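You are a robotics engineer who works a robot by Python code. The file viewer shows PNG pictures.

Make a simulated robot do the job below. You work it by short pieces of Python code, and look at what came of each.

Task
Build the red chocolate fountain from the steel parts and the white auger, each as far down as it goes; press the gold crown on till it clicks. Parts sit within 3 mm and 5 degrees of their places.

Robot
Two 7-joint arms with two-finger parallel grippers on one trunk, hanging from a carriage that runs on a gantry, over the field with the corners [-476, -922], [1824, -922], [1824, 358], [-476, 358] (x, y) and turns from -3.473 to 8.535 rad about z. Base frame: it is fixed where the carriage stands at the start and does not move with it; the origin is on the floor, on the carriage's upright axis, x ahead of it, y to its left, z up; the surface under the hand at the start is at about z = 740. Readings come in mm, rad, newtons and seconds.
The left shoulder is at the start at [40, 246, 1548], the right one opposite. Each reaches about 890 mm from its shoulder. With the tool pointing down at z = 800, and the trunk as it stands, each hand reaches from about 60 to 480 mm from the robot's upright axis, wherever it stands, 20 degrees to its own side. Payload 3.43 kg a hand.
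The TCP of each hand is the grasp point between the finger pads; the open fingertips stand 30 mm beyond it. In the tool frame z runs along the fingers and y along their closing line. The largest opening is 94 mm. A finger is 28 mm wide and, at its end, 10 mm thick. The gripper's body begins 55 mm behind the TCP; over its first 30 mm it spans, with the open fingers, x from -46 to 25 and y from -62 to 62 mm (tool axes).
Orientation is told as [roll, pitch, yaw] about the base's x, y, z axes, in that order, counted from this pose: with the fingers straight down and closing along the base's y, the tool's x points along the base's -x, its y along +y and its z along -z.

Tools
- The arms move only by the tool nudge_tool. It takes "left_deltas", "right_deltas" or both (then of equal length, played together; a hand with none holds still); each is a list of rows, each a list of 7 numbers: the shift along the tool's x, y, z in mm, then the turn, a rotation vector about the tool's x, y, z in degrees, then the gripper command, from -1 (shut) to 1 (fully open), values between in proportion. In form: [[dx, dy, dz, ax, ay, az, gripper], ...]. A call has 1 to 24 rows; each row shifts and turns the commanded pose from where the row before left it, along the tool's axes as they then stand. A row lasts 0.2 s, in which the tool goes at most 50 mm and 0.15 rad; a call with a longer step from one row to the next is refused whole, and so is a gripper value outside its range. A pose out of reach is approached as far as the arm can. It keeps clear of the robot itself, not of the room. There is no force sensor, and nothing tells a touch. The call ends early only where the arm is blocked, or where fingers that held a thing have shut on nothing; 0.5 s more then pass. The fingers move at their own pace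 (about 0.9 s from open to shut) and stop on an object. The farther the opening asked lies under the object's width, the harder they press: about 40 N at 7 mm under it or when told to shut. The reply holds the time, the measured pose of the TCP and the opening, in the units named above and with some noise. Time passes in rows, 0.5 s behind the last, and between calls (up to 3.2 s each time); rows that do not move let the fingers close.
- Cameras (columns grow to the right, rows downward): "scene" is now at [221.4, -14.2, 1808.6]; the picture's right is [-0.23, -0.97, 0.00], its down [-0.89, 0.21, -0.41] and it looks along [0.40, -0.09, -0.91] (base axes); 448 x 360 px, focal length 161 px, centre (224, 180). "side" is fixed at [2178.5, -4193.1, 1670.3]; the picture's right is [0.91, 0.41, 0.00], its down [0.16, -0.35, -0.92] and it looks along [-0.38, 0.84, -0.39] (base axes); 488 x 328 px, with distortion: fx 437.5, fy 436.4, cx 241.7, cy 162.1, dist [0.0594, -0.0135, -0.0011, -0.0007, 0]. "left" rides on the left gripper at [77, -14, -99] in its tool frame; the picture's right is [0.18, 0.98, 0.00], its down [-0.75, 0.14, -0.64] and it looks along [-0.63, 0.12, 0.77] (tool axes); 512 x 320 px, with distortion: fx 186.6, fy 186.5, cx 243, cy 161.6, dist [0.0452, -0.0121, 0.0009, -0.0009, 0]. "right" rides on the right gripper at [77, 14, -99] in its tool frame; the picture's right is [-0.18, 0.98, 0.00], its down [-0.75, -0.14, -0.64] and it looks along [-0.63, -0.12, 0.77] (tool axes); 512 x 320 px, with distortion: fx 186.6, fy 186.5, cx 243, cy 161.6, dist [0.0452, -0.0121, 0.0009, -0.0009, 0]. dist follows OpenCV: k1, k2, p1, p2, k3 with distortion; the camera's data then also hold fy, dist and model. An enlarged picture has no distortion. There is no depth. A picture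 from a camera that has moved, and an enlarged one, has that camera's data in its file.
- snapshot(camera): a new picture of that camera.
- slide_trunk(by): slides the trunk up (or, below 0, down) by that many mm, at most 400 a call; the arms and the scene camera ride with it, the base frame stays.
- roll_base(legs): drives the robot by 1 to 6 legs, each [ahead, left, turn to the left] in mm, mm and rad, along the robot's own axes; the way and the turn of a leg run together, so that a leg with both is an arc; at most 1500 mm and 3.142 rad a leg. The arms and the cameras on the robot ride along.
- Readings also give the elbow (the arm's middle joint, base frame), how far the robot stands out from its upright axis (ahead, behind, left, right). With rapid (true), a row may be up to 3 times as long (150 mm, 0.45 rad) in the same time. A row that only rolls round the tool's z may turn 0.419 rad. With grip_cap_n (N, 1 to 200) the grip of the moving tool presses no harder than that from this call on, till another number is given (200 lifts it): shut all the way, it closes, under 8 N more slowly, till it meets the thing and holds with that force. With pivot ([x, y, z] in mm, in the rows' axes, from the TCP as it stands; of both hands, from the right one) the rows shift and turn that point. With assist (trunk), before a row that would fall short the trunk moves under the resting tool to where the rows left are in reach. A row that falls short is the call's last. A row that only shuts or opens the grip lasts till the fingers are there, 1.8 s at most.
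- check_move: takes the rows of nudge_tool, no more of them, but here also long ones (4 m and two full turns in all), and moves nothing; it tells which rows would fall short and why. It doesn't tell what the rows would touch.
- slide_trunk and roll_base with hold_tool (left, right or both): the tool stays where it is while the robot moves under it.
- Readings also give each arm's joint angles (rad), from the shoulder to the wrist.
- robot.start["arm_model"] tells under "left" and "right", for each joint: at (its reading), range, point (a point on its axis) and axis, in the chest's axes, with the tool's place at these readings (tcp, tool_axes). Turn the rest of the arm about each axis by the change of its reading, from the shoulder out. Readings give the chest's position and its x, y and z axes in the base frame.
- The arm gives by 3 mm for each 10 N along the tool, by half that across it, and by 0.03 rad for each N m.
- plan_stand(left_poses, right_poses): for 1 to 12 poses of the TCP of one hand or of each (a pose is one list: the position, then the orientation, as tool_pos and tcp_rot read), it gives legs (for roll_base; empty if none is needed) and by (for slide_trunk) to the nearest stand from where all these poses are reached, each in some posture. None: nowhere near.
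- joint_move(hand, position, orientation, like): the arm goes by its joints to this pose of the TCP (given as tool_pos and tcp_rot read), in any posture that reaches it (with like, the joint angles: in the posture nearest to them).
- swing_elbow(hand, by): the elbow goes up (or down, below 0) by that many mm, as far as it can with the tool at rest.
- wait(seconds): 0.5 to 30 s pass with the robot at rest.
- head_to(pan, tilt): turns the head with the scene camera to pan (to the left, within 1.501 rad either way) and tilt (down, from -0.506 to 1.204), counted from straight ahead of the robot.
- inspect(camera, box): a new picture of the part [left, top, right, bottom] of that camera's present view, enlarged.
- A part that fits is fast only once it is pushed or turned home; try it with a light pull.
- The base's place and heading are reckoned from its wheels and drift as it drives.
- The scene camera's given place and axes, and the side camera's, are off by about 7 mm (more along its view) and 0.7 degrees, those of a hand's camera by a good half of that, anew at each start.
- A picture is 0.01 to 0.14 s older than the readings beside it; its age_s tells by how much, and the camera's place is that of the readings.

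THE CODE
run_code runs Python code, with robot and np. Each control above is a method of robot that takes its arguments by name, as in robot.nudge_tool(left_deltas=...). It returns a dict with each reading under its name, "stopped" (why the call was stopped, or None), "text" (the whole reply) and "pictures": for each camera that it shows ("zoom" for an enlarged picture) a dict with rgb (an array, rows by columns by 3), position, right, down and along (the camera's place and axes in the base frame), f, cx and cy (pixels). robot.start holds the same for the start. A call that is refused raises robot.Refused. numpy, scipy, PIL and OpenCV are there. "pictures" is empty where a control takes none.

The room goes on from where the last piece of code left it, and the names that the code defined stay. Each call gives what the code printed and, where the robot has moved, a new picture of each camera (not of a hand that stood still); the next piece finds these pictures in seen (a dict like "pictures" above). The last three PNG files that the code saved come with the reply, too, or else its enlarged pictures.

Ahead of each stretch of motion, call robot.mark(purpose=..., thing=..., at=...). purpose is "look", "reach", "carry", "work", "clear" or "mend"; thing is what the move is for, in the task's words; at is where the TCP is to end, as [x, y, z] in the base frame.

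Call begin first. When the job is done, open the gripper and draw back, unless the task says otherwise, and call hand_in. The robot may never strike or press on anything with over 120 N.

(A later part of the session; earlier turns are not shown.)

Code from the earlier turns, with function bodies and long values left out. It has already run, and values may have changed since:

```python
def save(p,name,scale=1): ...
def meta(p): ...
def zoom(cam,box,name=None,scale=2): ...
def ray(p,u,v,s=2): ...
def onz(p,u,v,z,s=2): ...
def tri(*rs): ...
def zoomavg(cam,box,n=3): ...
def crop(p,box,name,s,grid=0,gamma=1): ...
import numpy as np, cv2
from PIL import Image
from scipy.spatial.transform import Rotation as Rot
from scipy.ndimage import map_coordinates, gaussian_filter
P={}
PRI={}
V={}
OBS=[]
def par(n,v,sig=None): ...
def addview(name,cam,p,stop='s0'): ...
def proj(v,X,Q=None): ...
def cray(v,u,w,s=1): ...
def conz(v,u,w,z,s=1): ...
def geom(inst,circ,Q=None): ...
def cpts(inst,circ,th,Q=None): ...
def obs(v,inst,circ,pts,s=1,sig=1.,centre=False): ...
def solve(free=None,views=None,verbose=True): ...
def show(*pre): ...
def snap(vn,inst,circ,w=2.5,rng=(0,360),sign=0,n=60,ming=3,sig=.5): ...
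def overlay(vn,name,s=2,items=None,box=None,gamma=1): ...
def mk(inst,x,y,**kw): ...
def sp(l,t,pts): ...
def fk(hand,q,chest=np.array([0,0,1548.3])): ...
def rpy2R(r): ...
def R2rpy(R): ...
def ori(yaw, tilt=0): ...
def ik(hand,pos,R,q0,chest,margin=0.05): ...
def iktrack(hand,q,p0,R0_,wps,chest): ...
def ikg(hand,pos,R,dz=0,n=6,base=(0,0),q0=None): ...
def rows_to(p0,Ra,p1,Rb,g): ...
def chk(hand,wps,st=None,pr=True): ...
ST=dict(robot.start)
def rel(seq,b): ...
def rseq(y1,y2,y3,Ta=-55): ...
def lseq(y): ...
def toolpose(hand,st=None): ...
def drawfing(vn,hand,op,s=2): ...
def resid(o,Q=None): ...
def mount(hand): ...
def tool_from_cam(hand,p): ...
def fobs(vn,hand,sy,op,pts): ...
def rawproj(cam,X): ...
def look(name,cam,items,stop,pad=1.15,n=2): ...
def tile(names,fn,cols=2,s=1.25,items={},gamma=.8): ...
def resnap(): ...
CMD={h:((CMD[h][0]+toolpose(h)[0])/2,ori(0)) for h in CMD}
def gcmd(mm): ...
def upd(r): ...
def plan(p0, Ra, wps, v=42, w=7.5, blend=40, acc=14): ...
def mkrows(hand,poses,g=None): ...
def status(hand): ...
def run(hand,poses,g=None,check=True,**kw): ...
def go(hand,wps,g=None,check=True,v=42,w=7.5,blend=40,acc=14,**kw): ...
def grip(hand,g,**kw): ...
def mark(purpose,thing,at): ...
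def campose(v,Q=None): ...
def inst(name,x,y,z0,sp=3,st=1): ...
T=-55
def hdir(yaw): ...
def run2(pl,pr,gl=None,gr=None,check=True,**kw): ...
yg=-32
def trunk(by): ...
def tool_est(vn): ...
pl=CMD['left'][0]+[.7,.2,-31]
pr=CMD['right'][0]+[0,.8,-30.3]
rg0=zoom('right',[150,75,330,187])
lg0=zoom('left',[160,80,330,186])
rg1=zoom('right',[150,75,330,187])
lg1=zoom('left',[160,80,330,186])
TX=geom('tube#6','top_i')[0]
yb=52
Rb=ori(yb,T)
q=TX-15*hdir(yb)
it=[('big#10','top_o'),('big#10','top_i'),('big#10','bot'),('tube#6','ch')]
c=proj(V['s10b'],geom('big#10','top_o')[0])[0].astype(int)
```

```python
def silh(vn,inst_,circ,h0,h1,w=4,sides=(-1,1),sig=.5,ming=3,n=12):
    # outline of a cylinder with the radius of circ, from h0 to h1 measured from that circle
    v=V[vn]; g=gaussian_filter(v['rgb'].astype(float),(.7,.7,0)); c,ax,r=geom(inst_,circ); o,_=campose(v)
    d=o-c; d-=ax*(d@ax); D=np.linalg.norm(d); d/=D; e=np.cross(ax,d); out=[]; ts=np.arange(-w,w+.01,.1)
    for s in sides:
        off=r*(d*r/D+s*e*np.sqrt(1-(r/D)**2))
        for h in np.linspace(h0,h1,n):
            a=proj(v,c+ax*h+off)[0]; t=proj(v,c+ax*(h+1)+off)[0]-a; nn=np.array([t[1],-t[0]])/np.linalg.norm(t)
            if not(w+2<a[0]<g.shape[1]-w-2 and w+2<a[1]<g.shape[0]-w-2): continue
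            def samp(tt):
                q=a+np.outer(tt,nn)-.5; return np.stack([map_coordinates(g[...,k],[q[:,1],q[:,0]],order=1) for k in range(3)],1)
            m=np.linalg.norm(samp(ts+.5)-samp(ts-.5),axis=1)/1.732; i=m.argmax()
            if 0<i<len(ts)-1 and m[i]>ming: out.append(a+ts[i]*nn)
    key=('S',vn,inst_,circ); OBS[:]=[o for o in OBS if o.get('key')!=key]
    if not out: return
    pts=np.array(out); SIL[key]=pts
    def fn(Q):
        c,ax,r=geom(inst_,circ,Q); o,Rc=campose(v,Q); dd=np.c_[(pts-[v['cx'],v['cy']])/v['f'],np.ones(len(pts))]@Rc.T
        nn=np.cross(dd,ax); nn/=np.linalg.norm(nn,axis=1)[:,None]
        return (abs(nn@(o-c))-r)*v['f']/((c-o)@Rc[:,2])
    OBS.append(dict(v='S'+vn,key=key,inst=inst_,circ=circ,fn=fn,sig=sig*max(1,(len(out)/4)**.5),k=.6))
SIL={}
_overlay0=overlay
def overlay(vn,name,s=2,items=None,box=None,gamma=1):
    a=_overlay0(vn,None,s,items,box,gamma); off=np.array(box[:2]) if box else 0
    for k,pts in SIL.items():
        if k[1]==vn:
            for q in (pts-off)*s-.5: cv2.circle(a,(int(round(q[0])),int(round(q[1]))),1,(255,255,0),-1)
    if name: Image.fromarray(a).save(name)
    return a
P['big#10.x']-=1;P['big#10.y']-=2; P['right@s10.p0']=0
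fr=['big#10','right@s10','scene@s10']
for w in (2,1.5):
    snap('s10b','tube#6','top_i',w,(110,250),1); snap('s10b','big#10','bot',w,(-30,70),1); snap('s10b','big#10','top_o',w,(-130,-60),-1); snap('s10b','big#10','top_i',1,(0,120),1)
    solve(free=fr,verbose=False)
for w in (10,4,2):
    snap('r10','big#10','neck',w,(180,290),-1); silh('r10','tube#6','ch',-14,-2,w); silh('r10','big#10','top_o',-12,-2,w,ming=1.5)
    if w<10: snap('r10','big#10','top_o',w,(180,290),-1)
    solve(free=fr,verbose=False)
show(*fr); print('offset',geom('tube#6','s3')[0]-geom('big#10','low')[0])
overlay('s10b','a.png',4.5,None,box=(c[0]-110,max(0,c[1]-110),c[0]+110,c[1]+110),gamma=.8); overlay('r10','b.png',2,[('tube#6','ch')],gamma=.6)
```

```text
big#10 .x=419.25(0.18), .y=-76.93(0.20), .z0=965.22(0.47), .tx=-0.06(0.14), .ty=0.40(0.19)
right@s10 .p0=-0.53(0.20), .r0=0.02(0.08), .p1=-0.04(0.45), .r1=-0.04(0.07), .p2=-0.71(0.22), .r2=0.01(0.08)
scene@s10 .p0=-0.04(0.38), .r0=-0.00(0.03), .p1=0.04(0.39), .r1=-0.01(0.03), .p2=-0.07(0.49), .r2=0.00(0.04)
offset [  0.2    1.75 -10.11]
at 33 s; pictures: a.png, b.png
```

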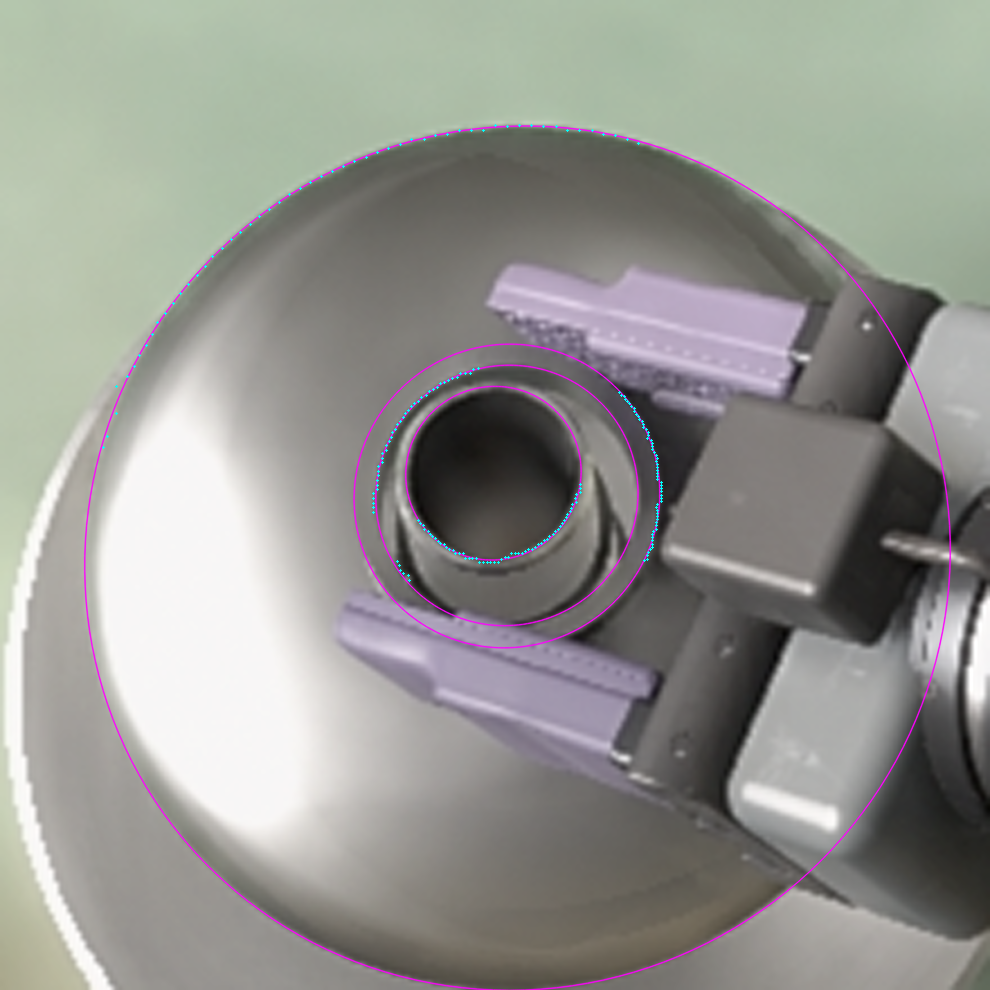

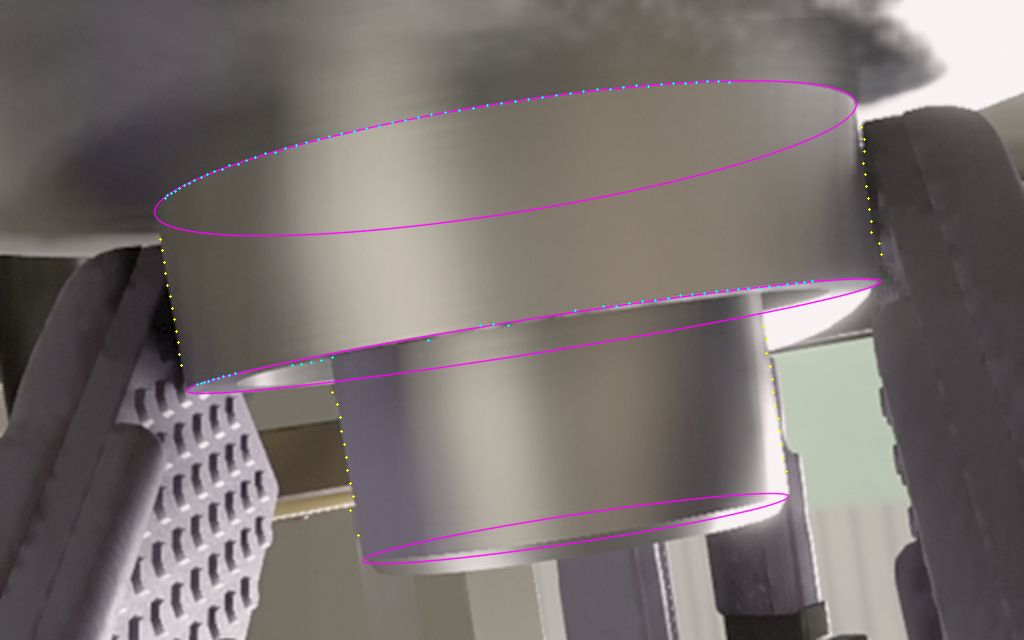

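```python
p=CMD['right'][0]+[.2,1.7,0]
r=run('right',[(p-[0,0,d],Rb) for d in (6,18,32,43,48)])
inst('big#11',TX[0],TX[1],P['big#10.z0']-48,3,.5)
look('s11b','scene',[('big#11','bot'),('base','rim')],'s11',n=3); look('r11','right',[('big#11','neck'),('tube#6','s3')],'s11',pad=1.3); look('d11','side',[('base','rim'),('tube#6','ch')],'s11',n=4)
def inhand_from(vn_old,inst_old,vn_new,inst_new):
    o0,Ra=campose(V[vn_old]); o1,Rb_=campose(V[vn_new]); c=np.array([P[inst_old+'.x'],P[inst_old+'.y'],P[inst_old+'.z0']])
    c1=o1+Rb_@Ra.T@(c-o0); P[inst_new+'.x'],P[inst_new+'.y'],P[inst_new+'.z0']=map(float,c1)
fr=['big#11','right@s11','scene@s11']
for w in (12,4): silh('r11','tube#6','s3',-16,-3,w); solve(free=['right@s11'],verbose=False)
inhand_from('r10','big#10','r11','big#11')
for w in (4,2):
    snap('r11','big#11','neck',w,(180,290),-1); silh('r11','tube#6','s3',-16,-3,w); silh('r11','big#11','top_o',-12,-2,w,ming=1.5); snap('r11','big#11','top_o',w,(180,290),-1)
    snap('s11b','tube#6','top_i',2,(110,250),1); snap('s11b','base','rim',2,(30,150)); snap('s11b','big#11','bot',2,(-30,70),1); snap('s11b','big#11','top_i',1,(60,130),1)
    solve(free=fr,verbose=False)
show(*fr); print('offset',geom('tube#6','s2')[0]-geom('big#11','low')[0])
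c=proj(V['s11b'],geom('big#11','top_o')[0])[0].astype(int)
overlay('s11b','a.png',4.5,[('big#11','top_o')],box=(c[0]-110,max(0,c[1]-110),c[0]+110,c[1]+110),gamma=.8); overlay('r11','b.png',2,[('tube#6','s3')],gamma=.6)
overlay('d11','c.png',5,[('big#11','top_o'),('big#11','bot'),('tube#6','ch'),('tube#6','s1')],box=(150,70,340,250))
```

```text
right t 34.0 pos [411.1 -87.7 971.5] err [ 0.67 -2.6  -2.5 ] roterr deg [-0.05 -0.17  0.08] open 56.3 q [-0.201, 0.012, -0.134, 1.482, -0.656, -0.398, -0.232] elbow [4.0, -303.5, 1209.7] chest [0.7, -55.4, 1548.4]
big#11 .x=418.37(0.21), .y=-74.07(0.24), .z0=917.82(0.49), .tx=0.23(0.18), .ty=1.01(0.23)
right@s11 .p0=0.81(0.20), .r0=-0.00(0.08), .p1=-0.13(0.47), .r1=0.05(0.07), .p2=0.10(0.29), .r2=0.00(0.08)
scene@s11 .p0=0.06(0.39), .r0=-0.00(0.03), .p1=0.05(0.39), .r1=0.00(0.03), .p2=0.01(0.48), .r2=0.00(0.04)
offset [ 0.91 -1.4  -4.73]
at 34 s; pictures: scene, right, side, a.png, b.png, c.png
```

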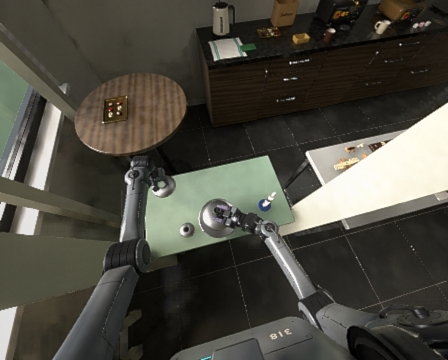

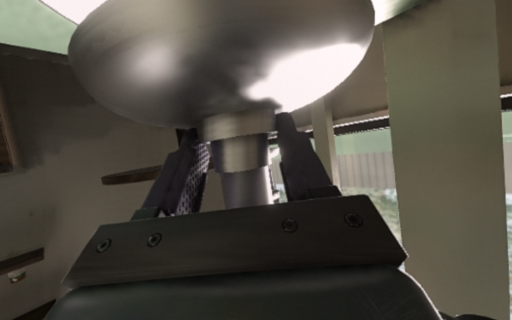

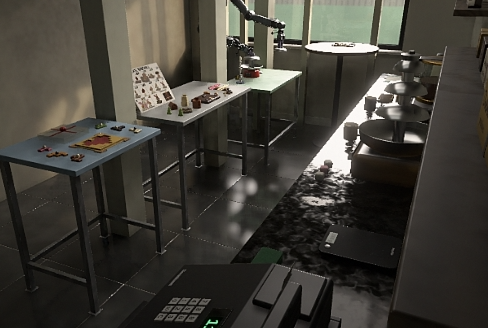

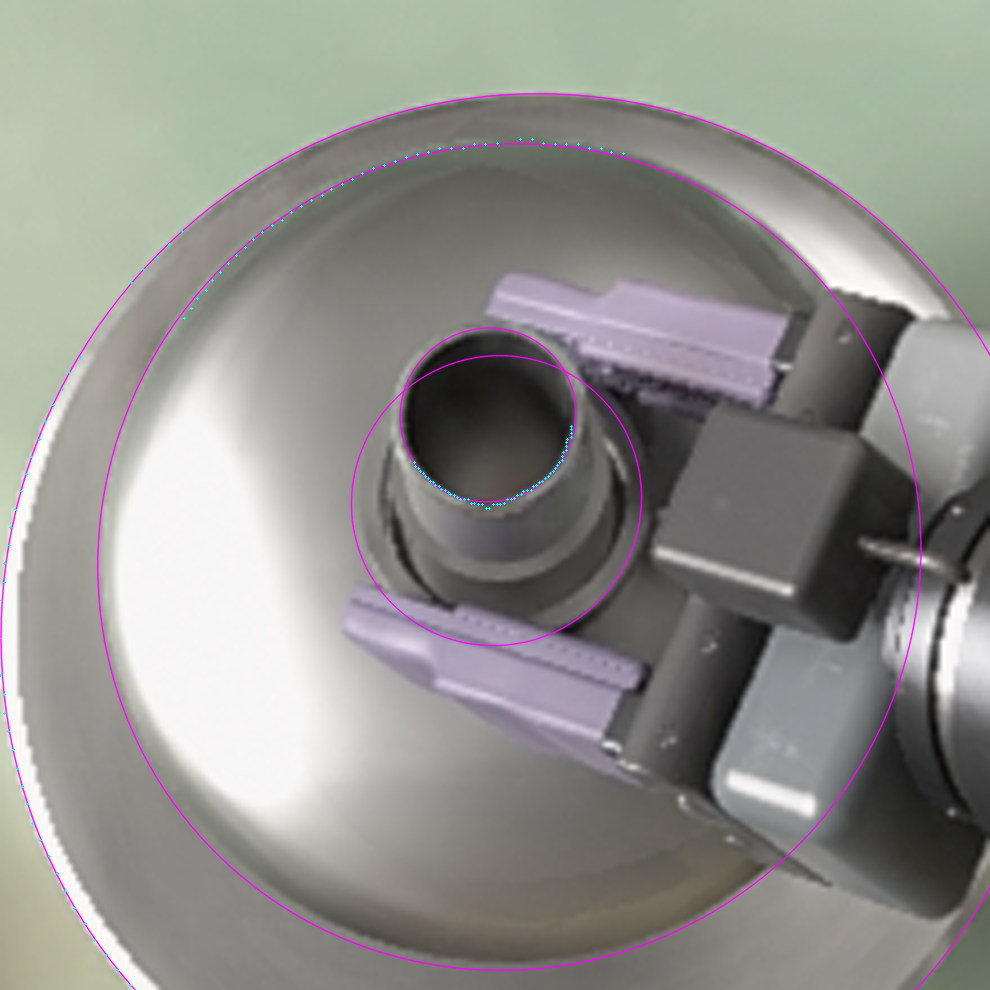

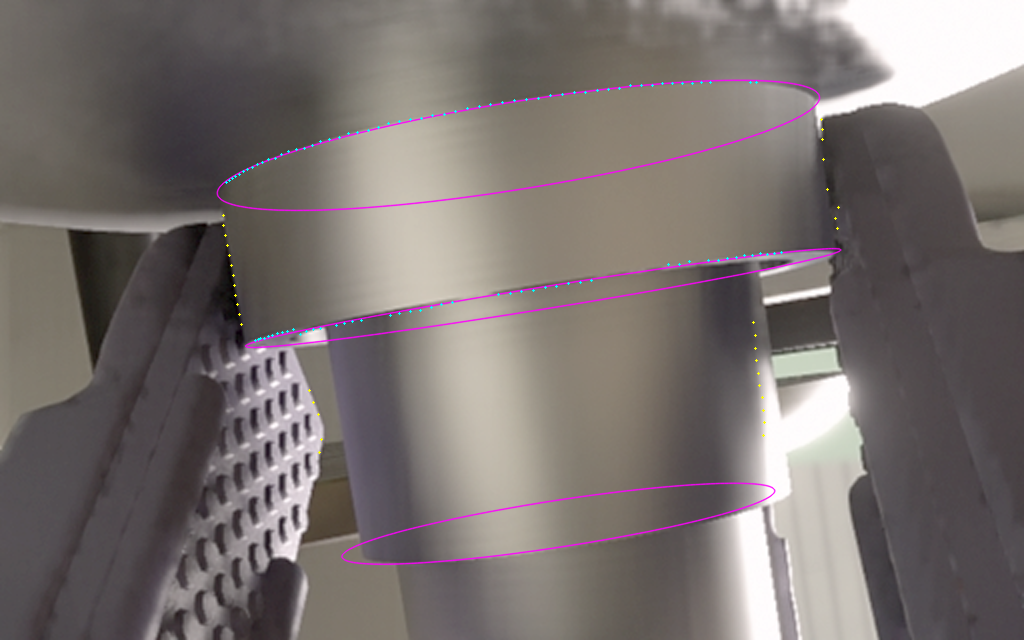

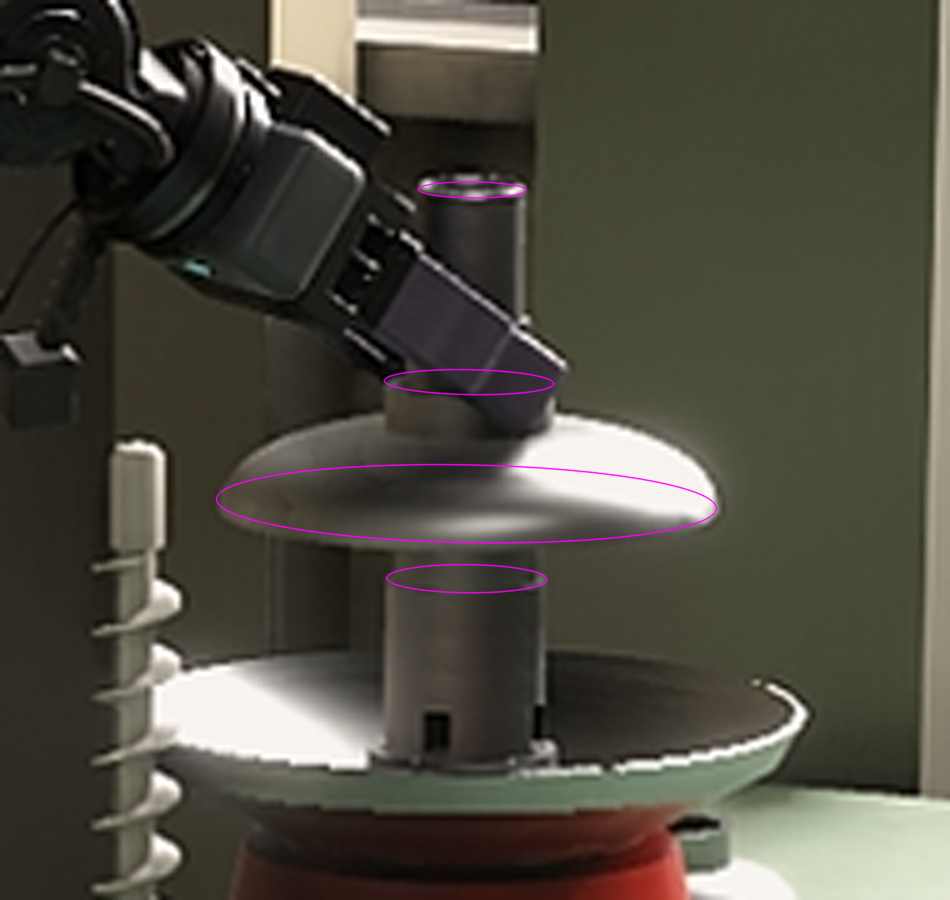

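```python
def silm(vn,inst_,circ,pts,s=2,sig=.6):
    v=V[vn]; key=('S',vn,inst_,circ); OBS[:]=[o for o in OBS if o.get('key')!=key]; pts=np.array(pts,float)/s; SIL[key]=pts
    def fn(Q):
        c,ax,r=geom(inst_,circ,Q); o,Rc=campose(v,Q); dd=np.c_[(pts-[v['cx'],v['cy']])/v['f'],np.ones(len(pts))]@Rc.T
        nn=np.cross(dd,ax); nn/=np.linalg.norm(nn,axis=1)[:,None]
        return (abs(nn@(o-c))-r)*v['f']/((c-o)@Rc[:,2])
    OBS.append(dict(v='S'+vn,key=key,inst=inst_,circ=circ,fn=fn,sig=sig,k=1))
silm('r11','tube#6','s3',[(327,345),(362,555),(761,280),(790,490)])
OBS[:]=[o for o in OBS if not(o['v']=='s11b' and o['inst']=='big#11')]
solve(free=fr,verbose=False)
for w in (2,1.5):
    silh('r11','tube#6','s3',-18,-2,w); snap('r11','tube#6','s3',4,(150,320),0)
    snap('r11','big#11','neck',w,(180,290),-1);silh('r11','big#11','top_o',-12,-2,w,ming=1.5)
    snap('s11b','big#11','bot',w,(-130,70),0,ming=2); snap('s11b','big#11','top_i',1,(90,130),1)
    solve(free=fr,verbose=False)
show(*fr); print('offset',geom('tube#6','s2')[0]-geom('big#11','low')[0])
overlay('s11b','a.png',4.5,[('big#11','top_o')],box=(c[0]-110,max(0,c[1]-110),c[0]+110,c[1]+110),gamma=.8); overlay('r11','b.png',2,[('tube#6','s3')],gamma=.6)
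```

```text
big#11 .x=418.88(0.20), .y=-75.77(0.18), .z0=917.63(0.12), .tx=0.20(0.17), .ty=0.74(0.21)
right@s11 .p0=-0.69(0.18), .r0=-0.01(0.07), .p1=-0.10(0.16), .r1=-0.04(0.07), .p2=-0.82(0.24), .r2=0.03(0.07)
scene@s11 .p0=0.04(0.39), .r0=0.00(0.03), .p1=0.03(0.38), .r1=0.00(0.03), .p2=-0.09(0.47), .r2=-0.00(0.04)
offset [ 0.42  0.41 -4.55]
at 34 s; pictures: a.png, b.png
```

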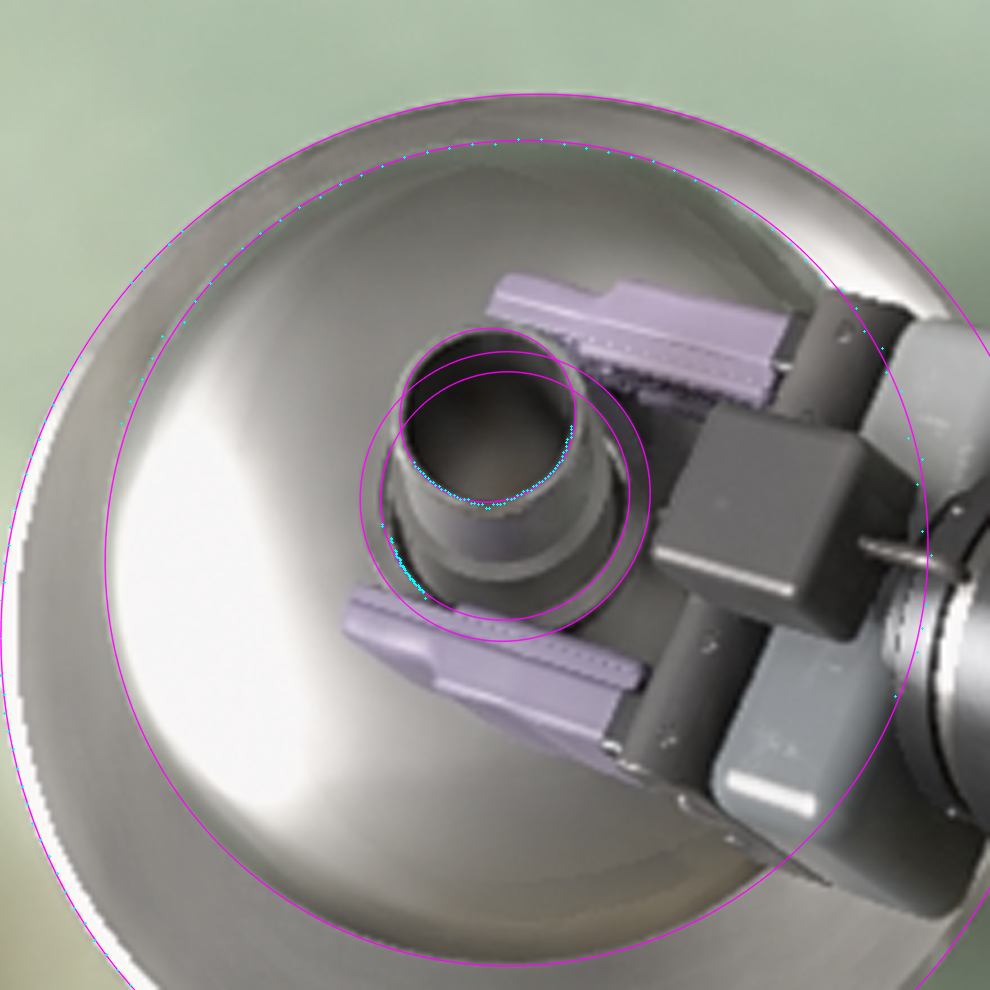

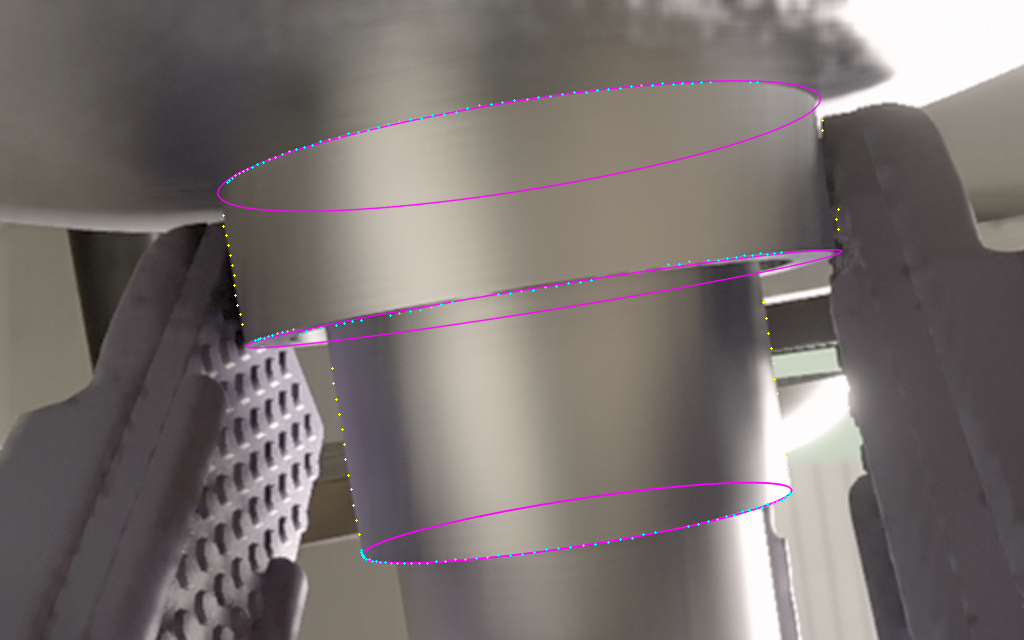

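```python
p=CMD['right'][0]+[.4,.4,0]
ra=zoom('right',[150,95,330,207])
r=run('right',[(p-[0,0,d],Rb) for d in (2,5,8,12)])
rb=zoom('right',[150,95,330,207])
print(tool_from_cam('right',ra)[0],tool_from_cam('right',rb)[0])
save(np.hstack([ra['rgb'],rb['rgb']]),'a.png',1.4)
```

```text
right t 35.1 pos [413.5 -86.4 968.9] err [ 2.67 -1.7   6.9 ] roterr deg [ 0.83 -0.07  0.17] open 56.2 q [-0.185, 0.014, -0.133, 1.447, -0.667, -0.372, -0.23] elbow [6.0, -300.8, 1208.9] chest [0.3, -55.2, 1548.3]
[410.34 -85.73 973.32] [411.82 -85.7  968.  ]
at 35 s; pictures: scene, right, side, a.png
```

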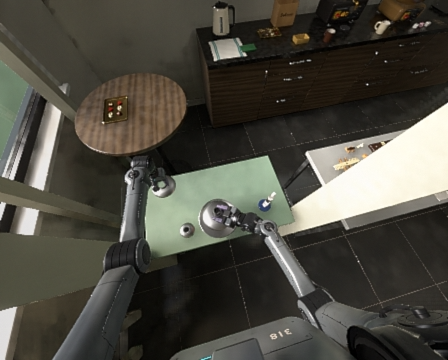

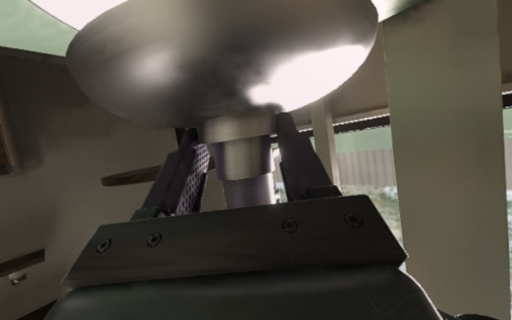

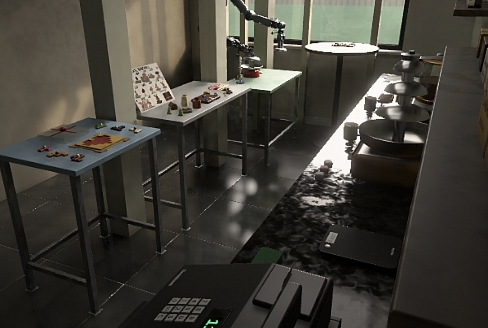

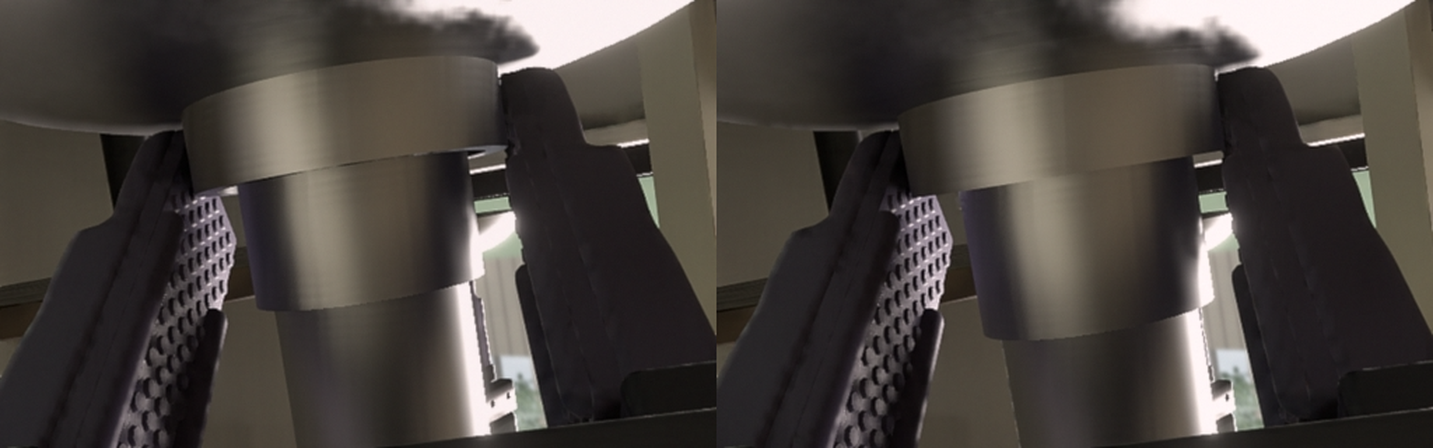

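```python
inst('big#12',TX[0]+1,TX[1],P['big#11.z0']-5,3,4)
inst('tube#12',P['tube#6.x'],P['tube#6.y'],P['tube#6.z0'],.8,.3); PRI['tube#12.z0']=(P['tube#6.z0'],.1)
look('s12b','scene',[('big#12','bot'),('base','rim')],'s12',n=3); look('r12','right',[('big#12','neck'),('tube#6','s3')],'s12',pad=1.3); look('d12','side',[('base','rim'),('tube#6','ch')],'s12',n=4)
c=proj(V['s12b'],geom('big#12','top_o')[0])[0].astype(int)
overlay('s12b','a.png',6,None,box=(c[0]-80,max(0,c[1]-90),c[0]+80,c[1]+60),gamma=.8); overlay('r12','b.png',2,None,gamma=.6)
overlay('d12','c.png',5,[('big#12','bot'),('tube#6','ch')],box=(150,70,340,250))
```

```text
at 35 s; pictures: a.png, b.png, c.png
```

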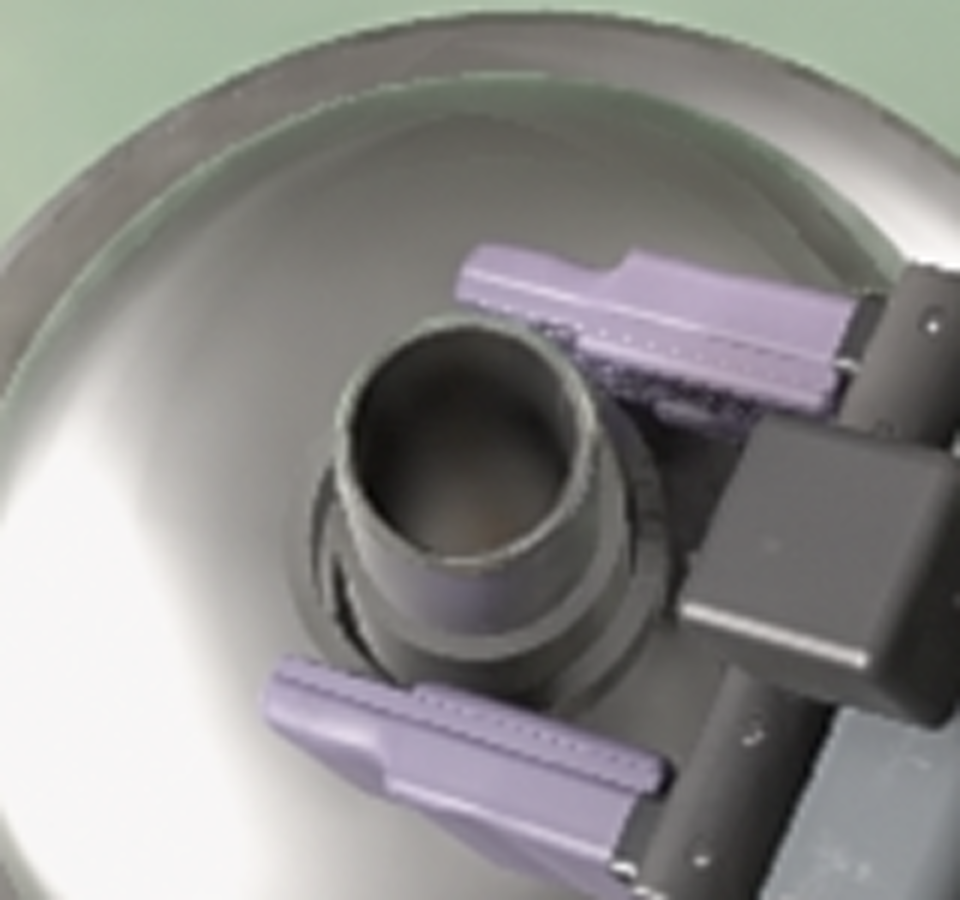

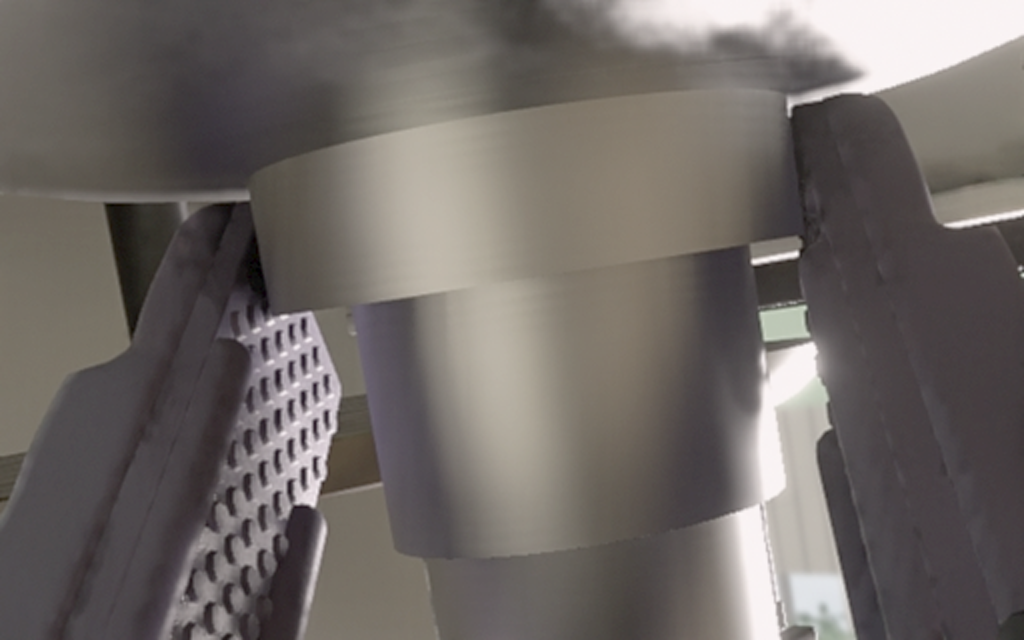

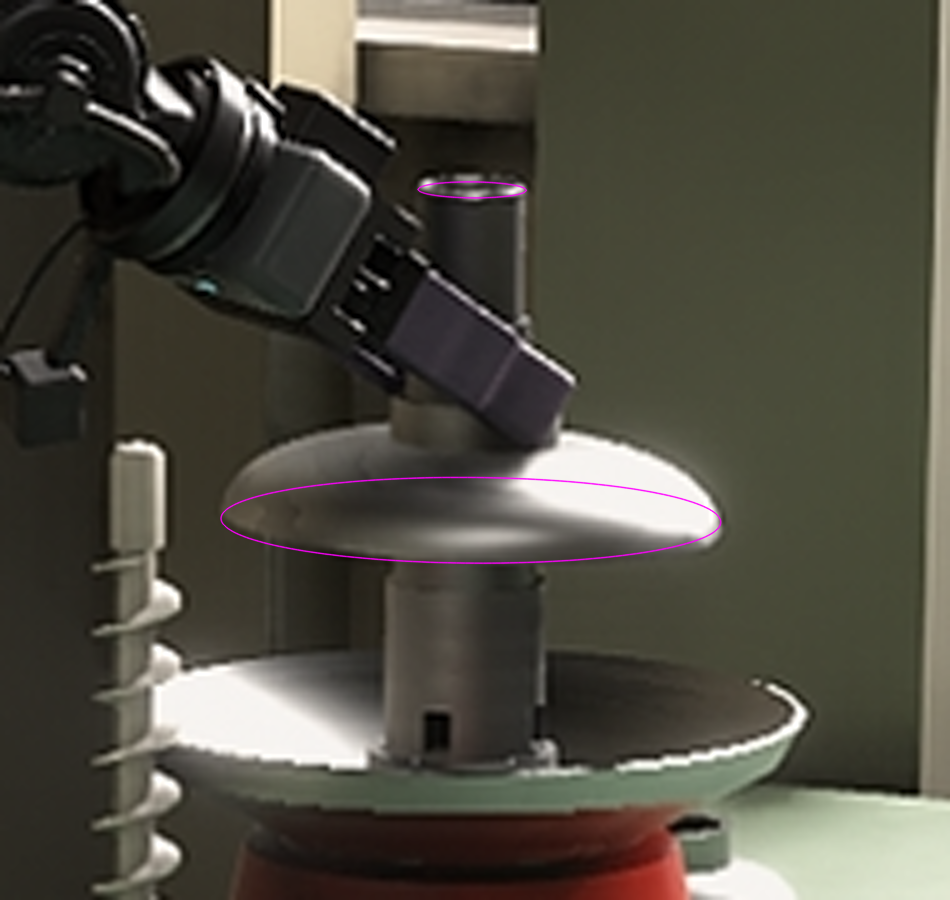

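```python
obs('r12','big#12','neck',[(255,177),(300,157),(400,131),(520,108),(650,93),(750,90),(783,95)],2)
obs('r12','big#12','top_o',[(275,313),(350,307),(450,291),(550,276),(650,261),(750,245),(800,236)],2)
silm('r12','big#12','top_o',[(252,195),(268,300),(787,105),(802,225)])
silm('r12','tube#12','s3',[(356,315),(394,545),(751,255),(786,485)]); obs('r12','tube#12','s3',[(420,556),(500,556),(600,545),(700,522),(760,503)],2)
fr=['big#12','tube#12','right@s12','scene@s12']; P['big#12.tx']=2;P['big#12.ty']=2.5
solve(free=fr,verbose=False); show('big#12')
for w in (2,1.5):
    silh('r12','tube#12','s3',-20,-2,w); snap('r12','tube#12','s3',w,(170,300),0)
    snap('r12','big#12','neck',w,(170,300),0);snap('r12','big#12','top_o',w,(170,300),0);silh('r12','big#12','top_o',-12,-2,w,ming=1.5)
    snap('s12b','big#12','bot',w,(-130,70),0,ming=2); snap('s12b','big#12','top_i',1,(60,130),1);snap('s12b','big#12','top_o',1.5,(-125,-60),-1)
    snap('s12b','tube#12','top_i',w,(110,250),1); snap('s12b','base','rim',2,(-50,70))
    solve(free=fr,verbose=False)
show(*fr); d=geom('tube#12','s2')[0]-geom('big#12','low')[0]; print('offset',d,'along',d@hdir(yb),'lat',d@hdir(yb+90))
print(tool_est('r11')[0],tool_est('r12')[0], np.degrees(Rot.from_matrix(tool_est('r12')[1]@tool_est('r11')[1].T).as_rotvec()))
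overlay('s12b','a.png',6,None,box=(c[0]-80,max(0,c[1]-90),c[0]+80,c[1]+60),gamma=.8); overlay('r12','b.png',2,None,gamma=.6)
overlay('d12','c.png',5,[('big#12','bot'),('big#12','top_o'),('tube#12','ch')],box=(150,70,340,250))
```

```text
big#12 .x=421.03(0.53), .y=-73.60(0.54), .z0=913.40(0.17), .tx=1.71(0.20), .ty=0.93(0.20)
big#12 .x=420.38(0.26), .y=-74.49(0.30), .z0=913.42(0.14), .tx=1.95(0.11), .ty=1.13(0.11)
tube#12 .x=418.97(0.48), .y=-74.74(0.52), .z0=816.27(0.10), .tx=0.07(0.14), .ty=0.08(0.16)
right@s12 .p0=-0.39(0.28), .r0=-0.02(0.07), .p1=0.35(0.19), .r1=-0.03(0.08), .p2=-0.18(0.29), .r2=0.02(0.07)
scene@s12 .p0=-0.02(0.41), .r0=0.00(0.02), .p1=0.07(0.41), .r1=0.00(0.03), .p2=-0.07(0.49), .r2=-0.00(0.04)
offset [-2.08 -0.54 -0.34] along -1.7078604117106804 lat 1.30213829474593
[410.3  -86.83 973.06] [412.03 -86.2  968.31] [0.81 0.1  0.16]
at 35 s; pictures: a.png, b.png, c.png
```

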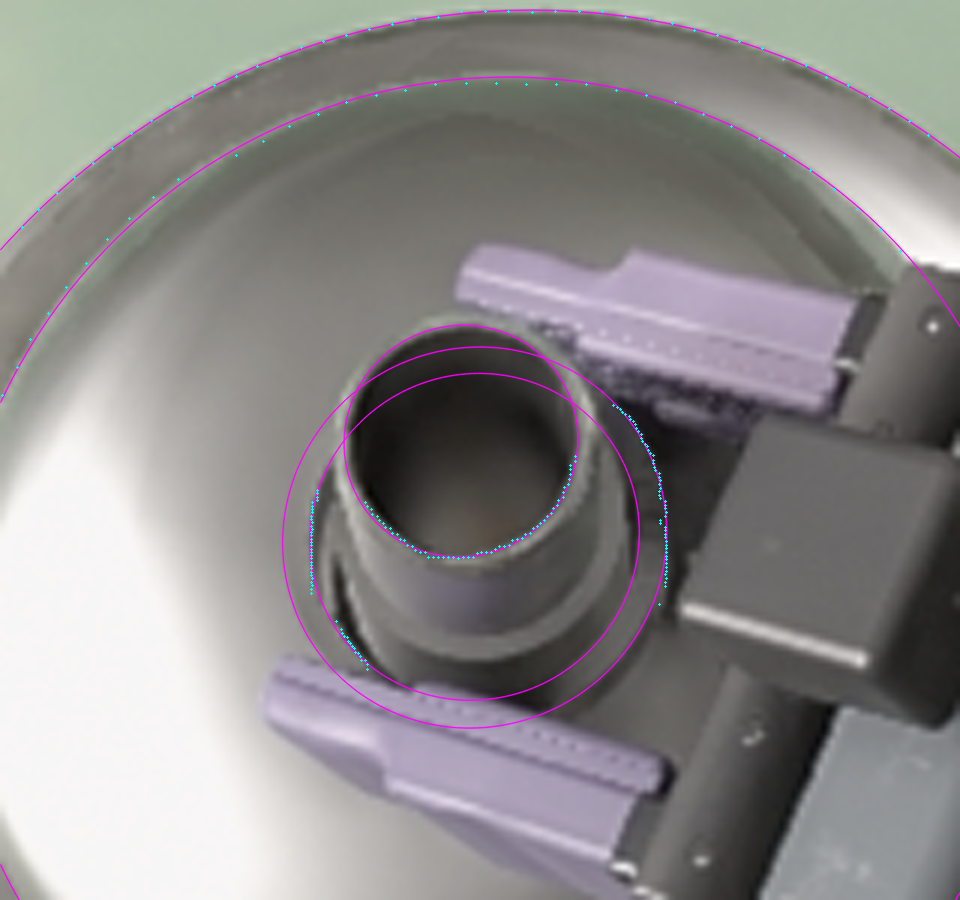

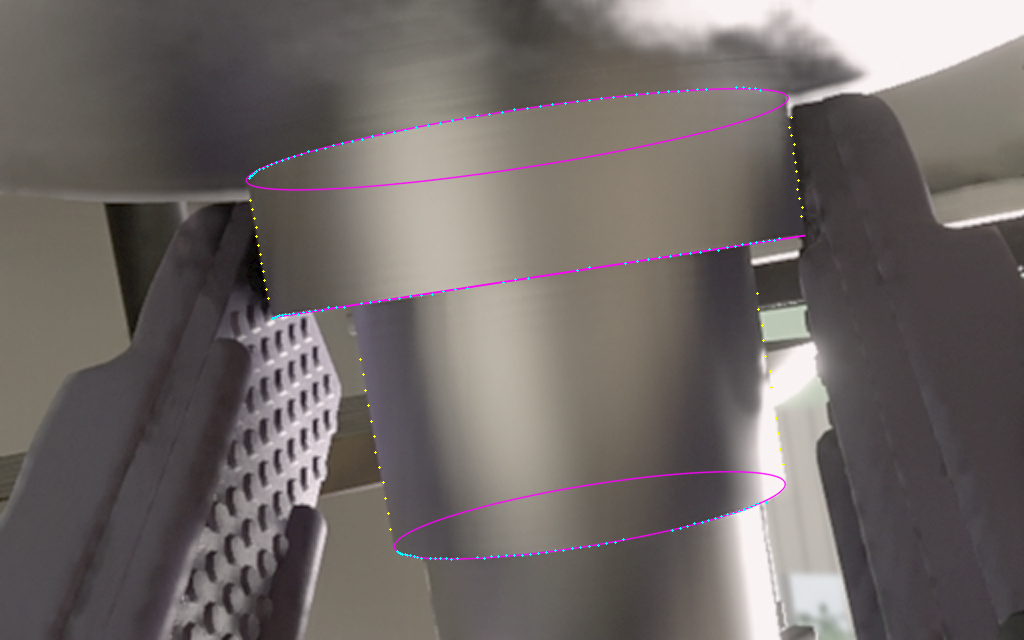

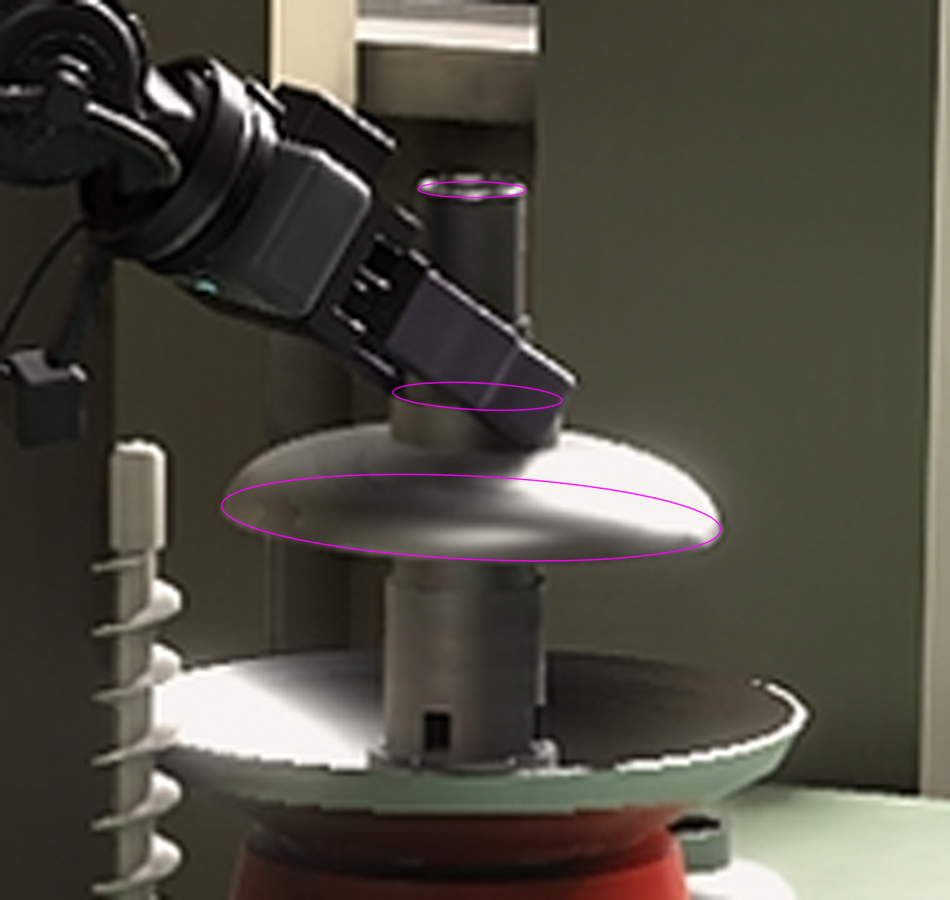

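```python
p_,R_=tool_est('r12'); lowT=R_.T@(geom('big#12','low')[0]-p_); axT=R_.T@geom('big#12','low')[1]; print(lowT,Rb@axT)
pc,Rc=CMD['right']; c0=pc+Rc@lowT
dt=np.degrees((Rb@axT)@hdir(yb)); print('tilt',dt, ori(yb,T-dt)@axT)
def pose_c(cpos,Rn,off): return (np.array(cpos,float)-Rn@off,Rn)
Rb2=ori(yb,T-dt)
mark('mend','big steel tier',[409,-85,965])
poses=[pose_c(c0+[-.2,0,3.5],ori(yb,T-dt*.4),lowT),pose_c(c0+[-.7,-.2,5.5],ori(yb,T-dt*.8),lowT),pose_c(c0+[-1.3,-.35,5.5],Rb2,lowT),pose_c(c0+[-1.8,-.5,5],Rb2,lowT),pose_c(c0+[-2,-.5,4],Rb2,lowT)]
r=run('right',poses)
def measure_big(k,kold,tcirc='s3'):
    b=f'big#{k}'; t=f'tube#{k}'; s=f's{k}'; rv=f'r{k}'; sv=f's{k}b'
    inst(b,TX[0],TX[1],ST['right_tool_pos'][2]-55,3,3); inst(t,P['tube#6.x'],P['tube#6.y'],P['tube#6.z0'],.8,.3); PRI[t+'.z0']=(P['tube#6.z0'],.1)
    look(sv,'scene',[(b,'bot'),('base','rim')],s,n=3); look(rv,'right',[(b,'neck'),(t,tcirc)],s,pad=1.3); look(f'd{k}','side',[('base','rim'),('tube#6','ch')],s,n=4)
    inhand_from(f'r{kold}',f'big#{kold}',rv,b)
    c=proj(V[sv],geom(b,'top_o')[0])[0].astype(int)
    overlay(sv,'a.png',5,None,box=(c[0]-80,max(0,c[1]-90),c[0]+80,c[1]+60),gamma=.8); overlay(rv,'b.png',2,[(b,'neck'),(t,tcirc)],gamma=.6)
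    overlay(f'd{k}','c.png',5,[(b,'bot'),(t,'ch')],box=(150,70,340,250)); print('low',geom(b,'low')[0],'s2',geom(t,'s2')[0],'s1',geom(t,'s1')[0])
measure_big(13,12)
```

```text
[17.03  0.01 30.08] [0.03 0.03 1.  ]
tilt 2.7520719702213166 [ 0. -0.  1.]
right t 36.4 pos [411.7 -87.6 969.3] err [ 3.79 -1.23  4.05] roterr deg [-0.02 -0.41 -0.05] open 56.0 q [-0.199, 0.017, -0.127, 1.442, -0.668, -0.316, -0.251] elbow [2.0, -305.2, 1211.7] chest [0.4, -55.1, 1548.1]
low [420.23 -74.76 937.93] s2 [419.26 -75.14 936.96] s1 [419.26 -75.14 892.89]
at 36 s; pictures: scene, side, a.png, b.png, c.png
```

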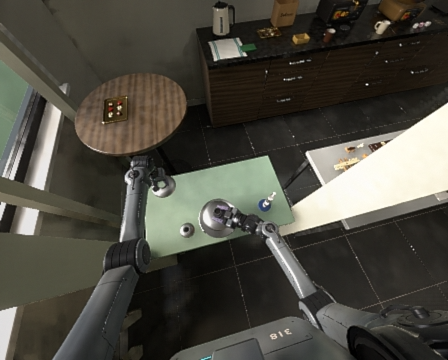

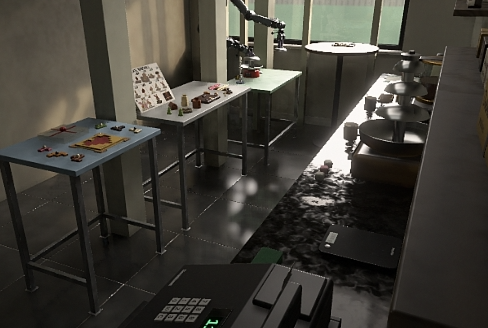

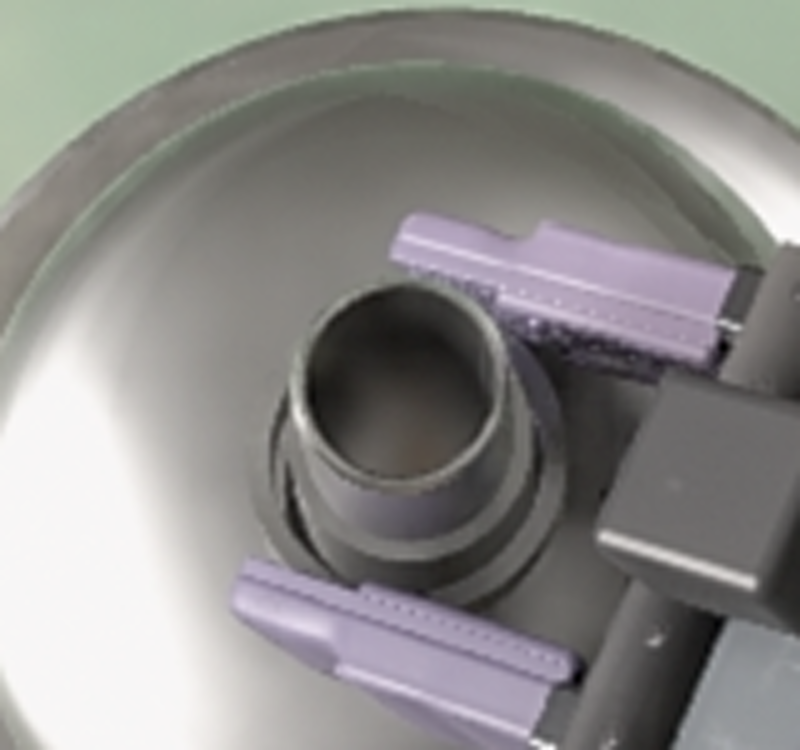

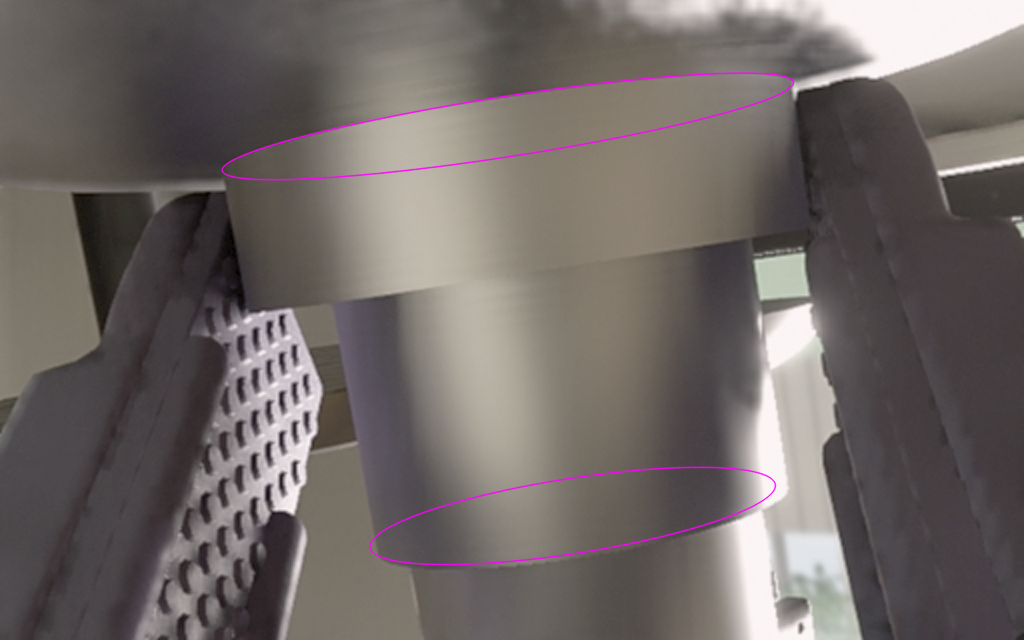

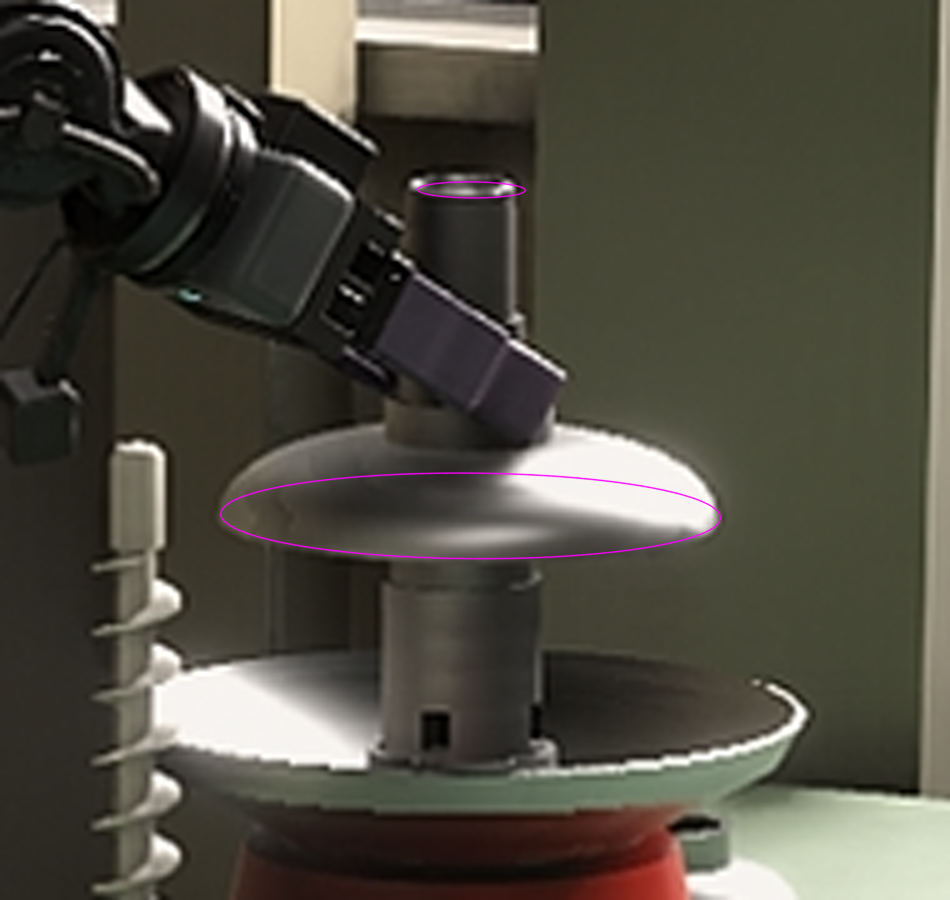

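```python
pc,Rc=CMD['right']
r=run('right',[(pc+[.5,.1,3],Rc),(pc+[1,.2,6.5],Rc)])
measure_big(14,13)
```

```text
right t 37.0 pos [409.3 -86.4 971.7] err [ 0.39 -0.23 -0.05] roterr deg [-0.16 -0.11  0.02] open 56.0 q [-0.204, 0.019, -0.127, 1.457, -0.672, -0.33, -0.243] elbow [1.3, -303.1, 1211.1] chest [0.0, -55.1, 1547.9]
low [418.67 -74.2  940.97] s2 [419.26 -75.14 936.96] s1 [419.26 -75.14 892.89]
at 37 s; pictures: scene, side, a.png, b.png, c.png
```

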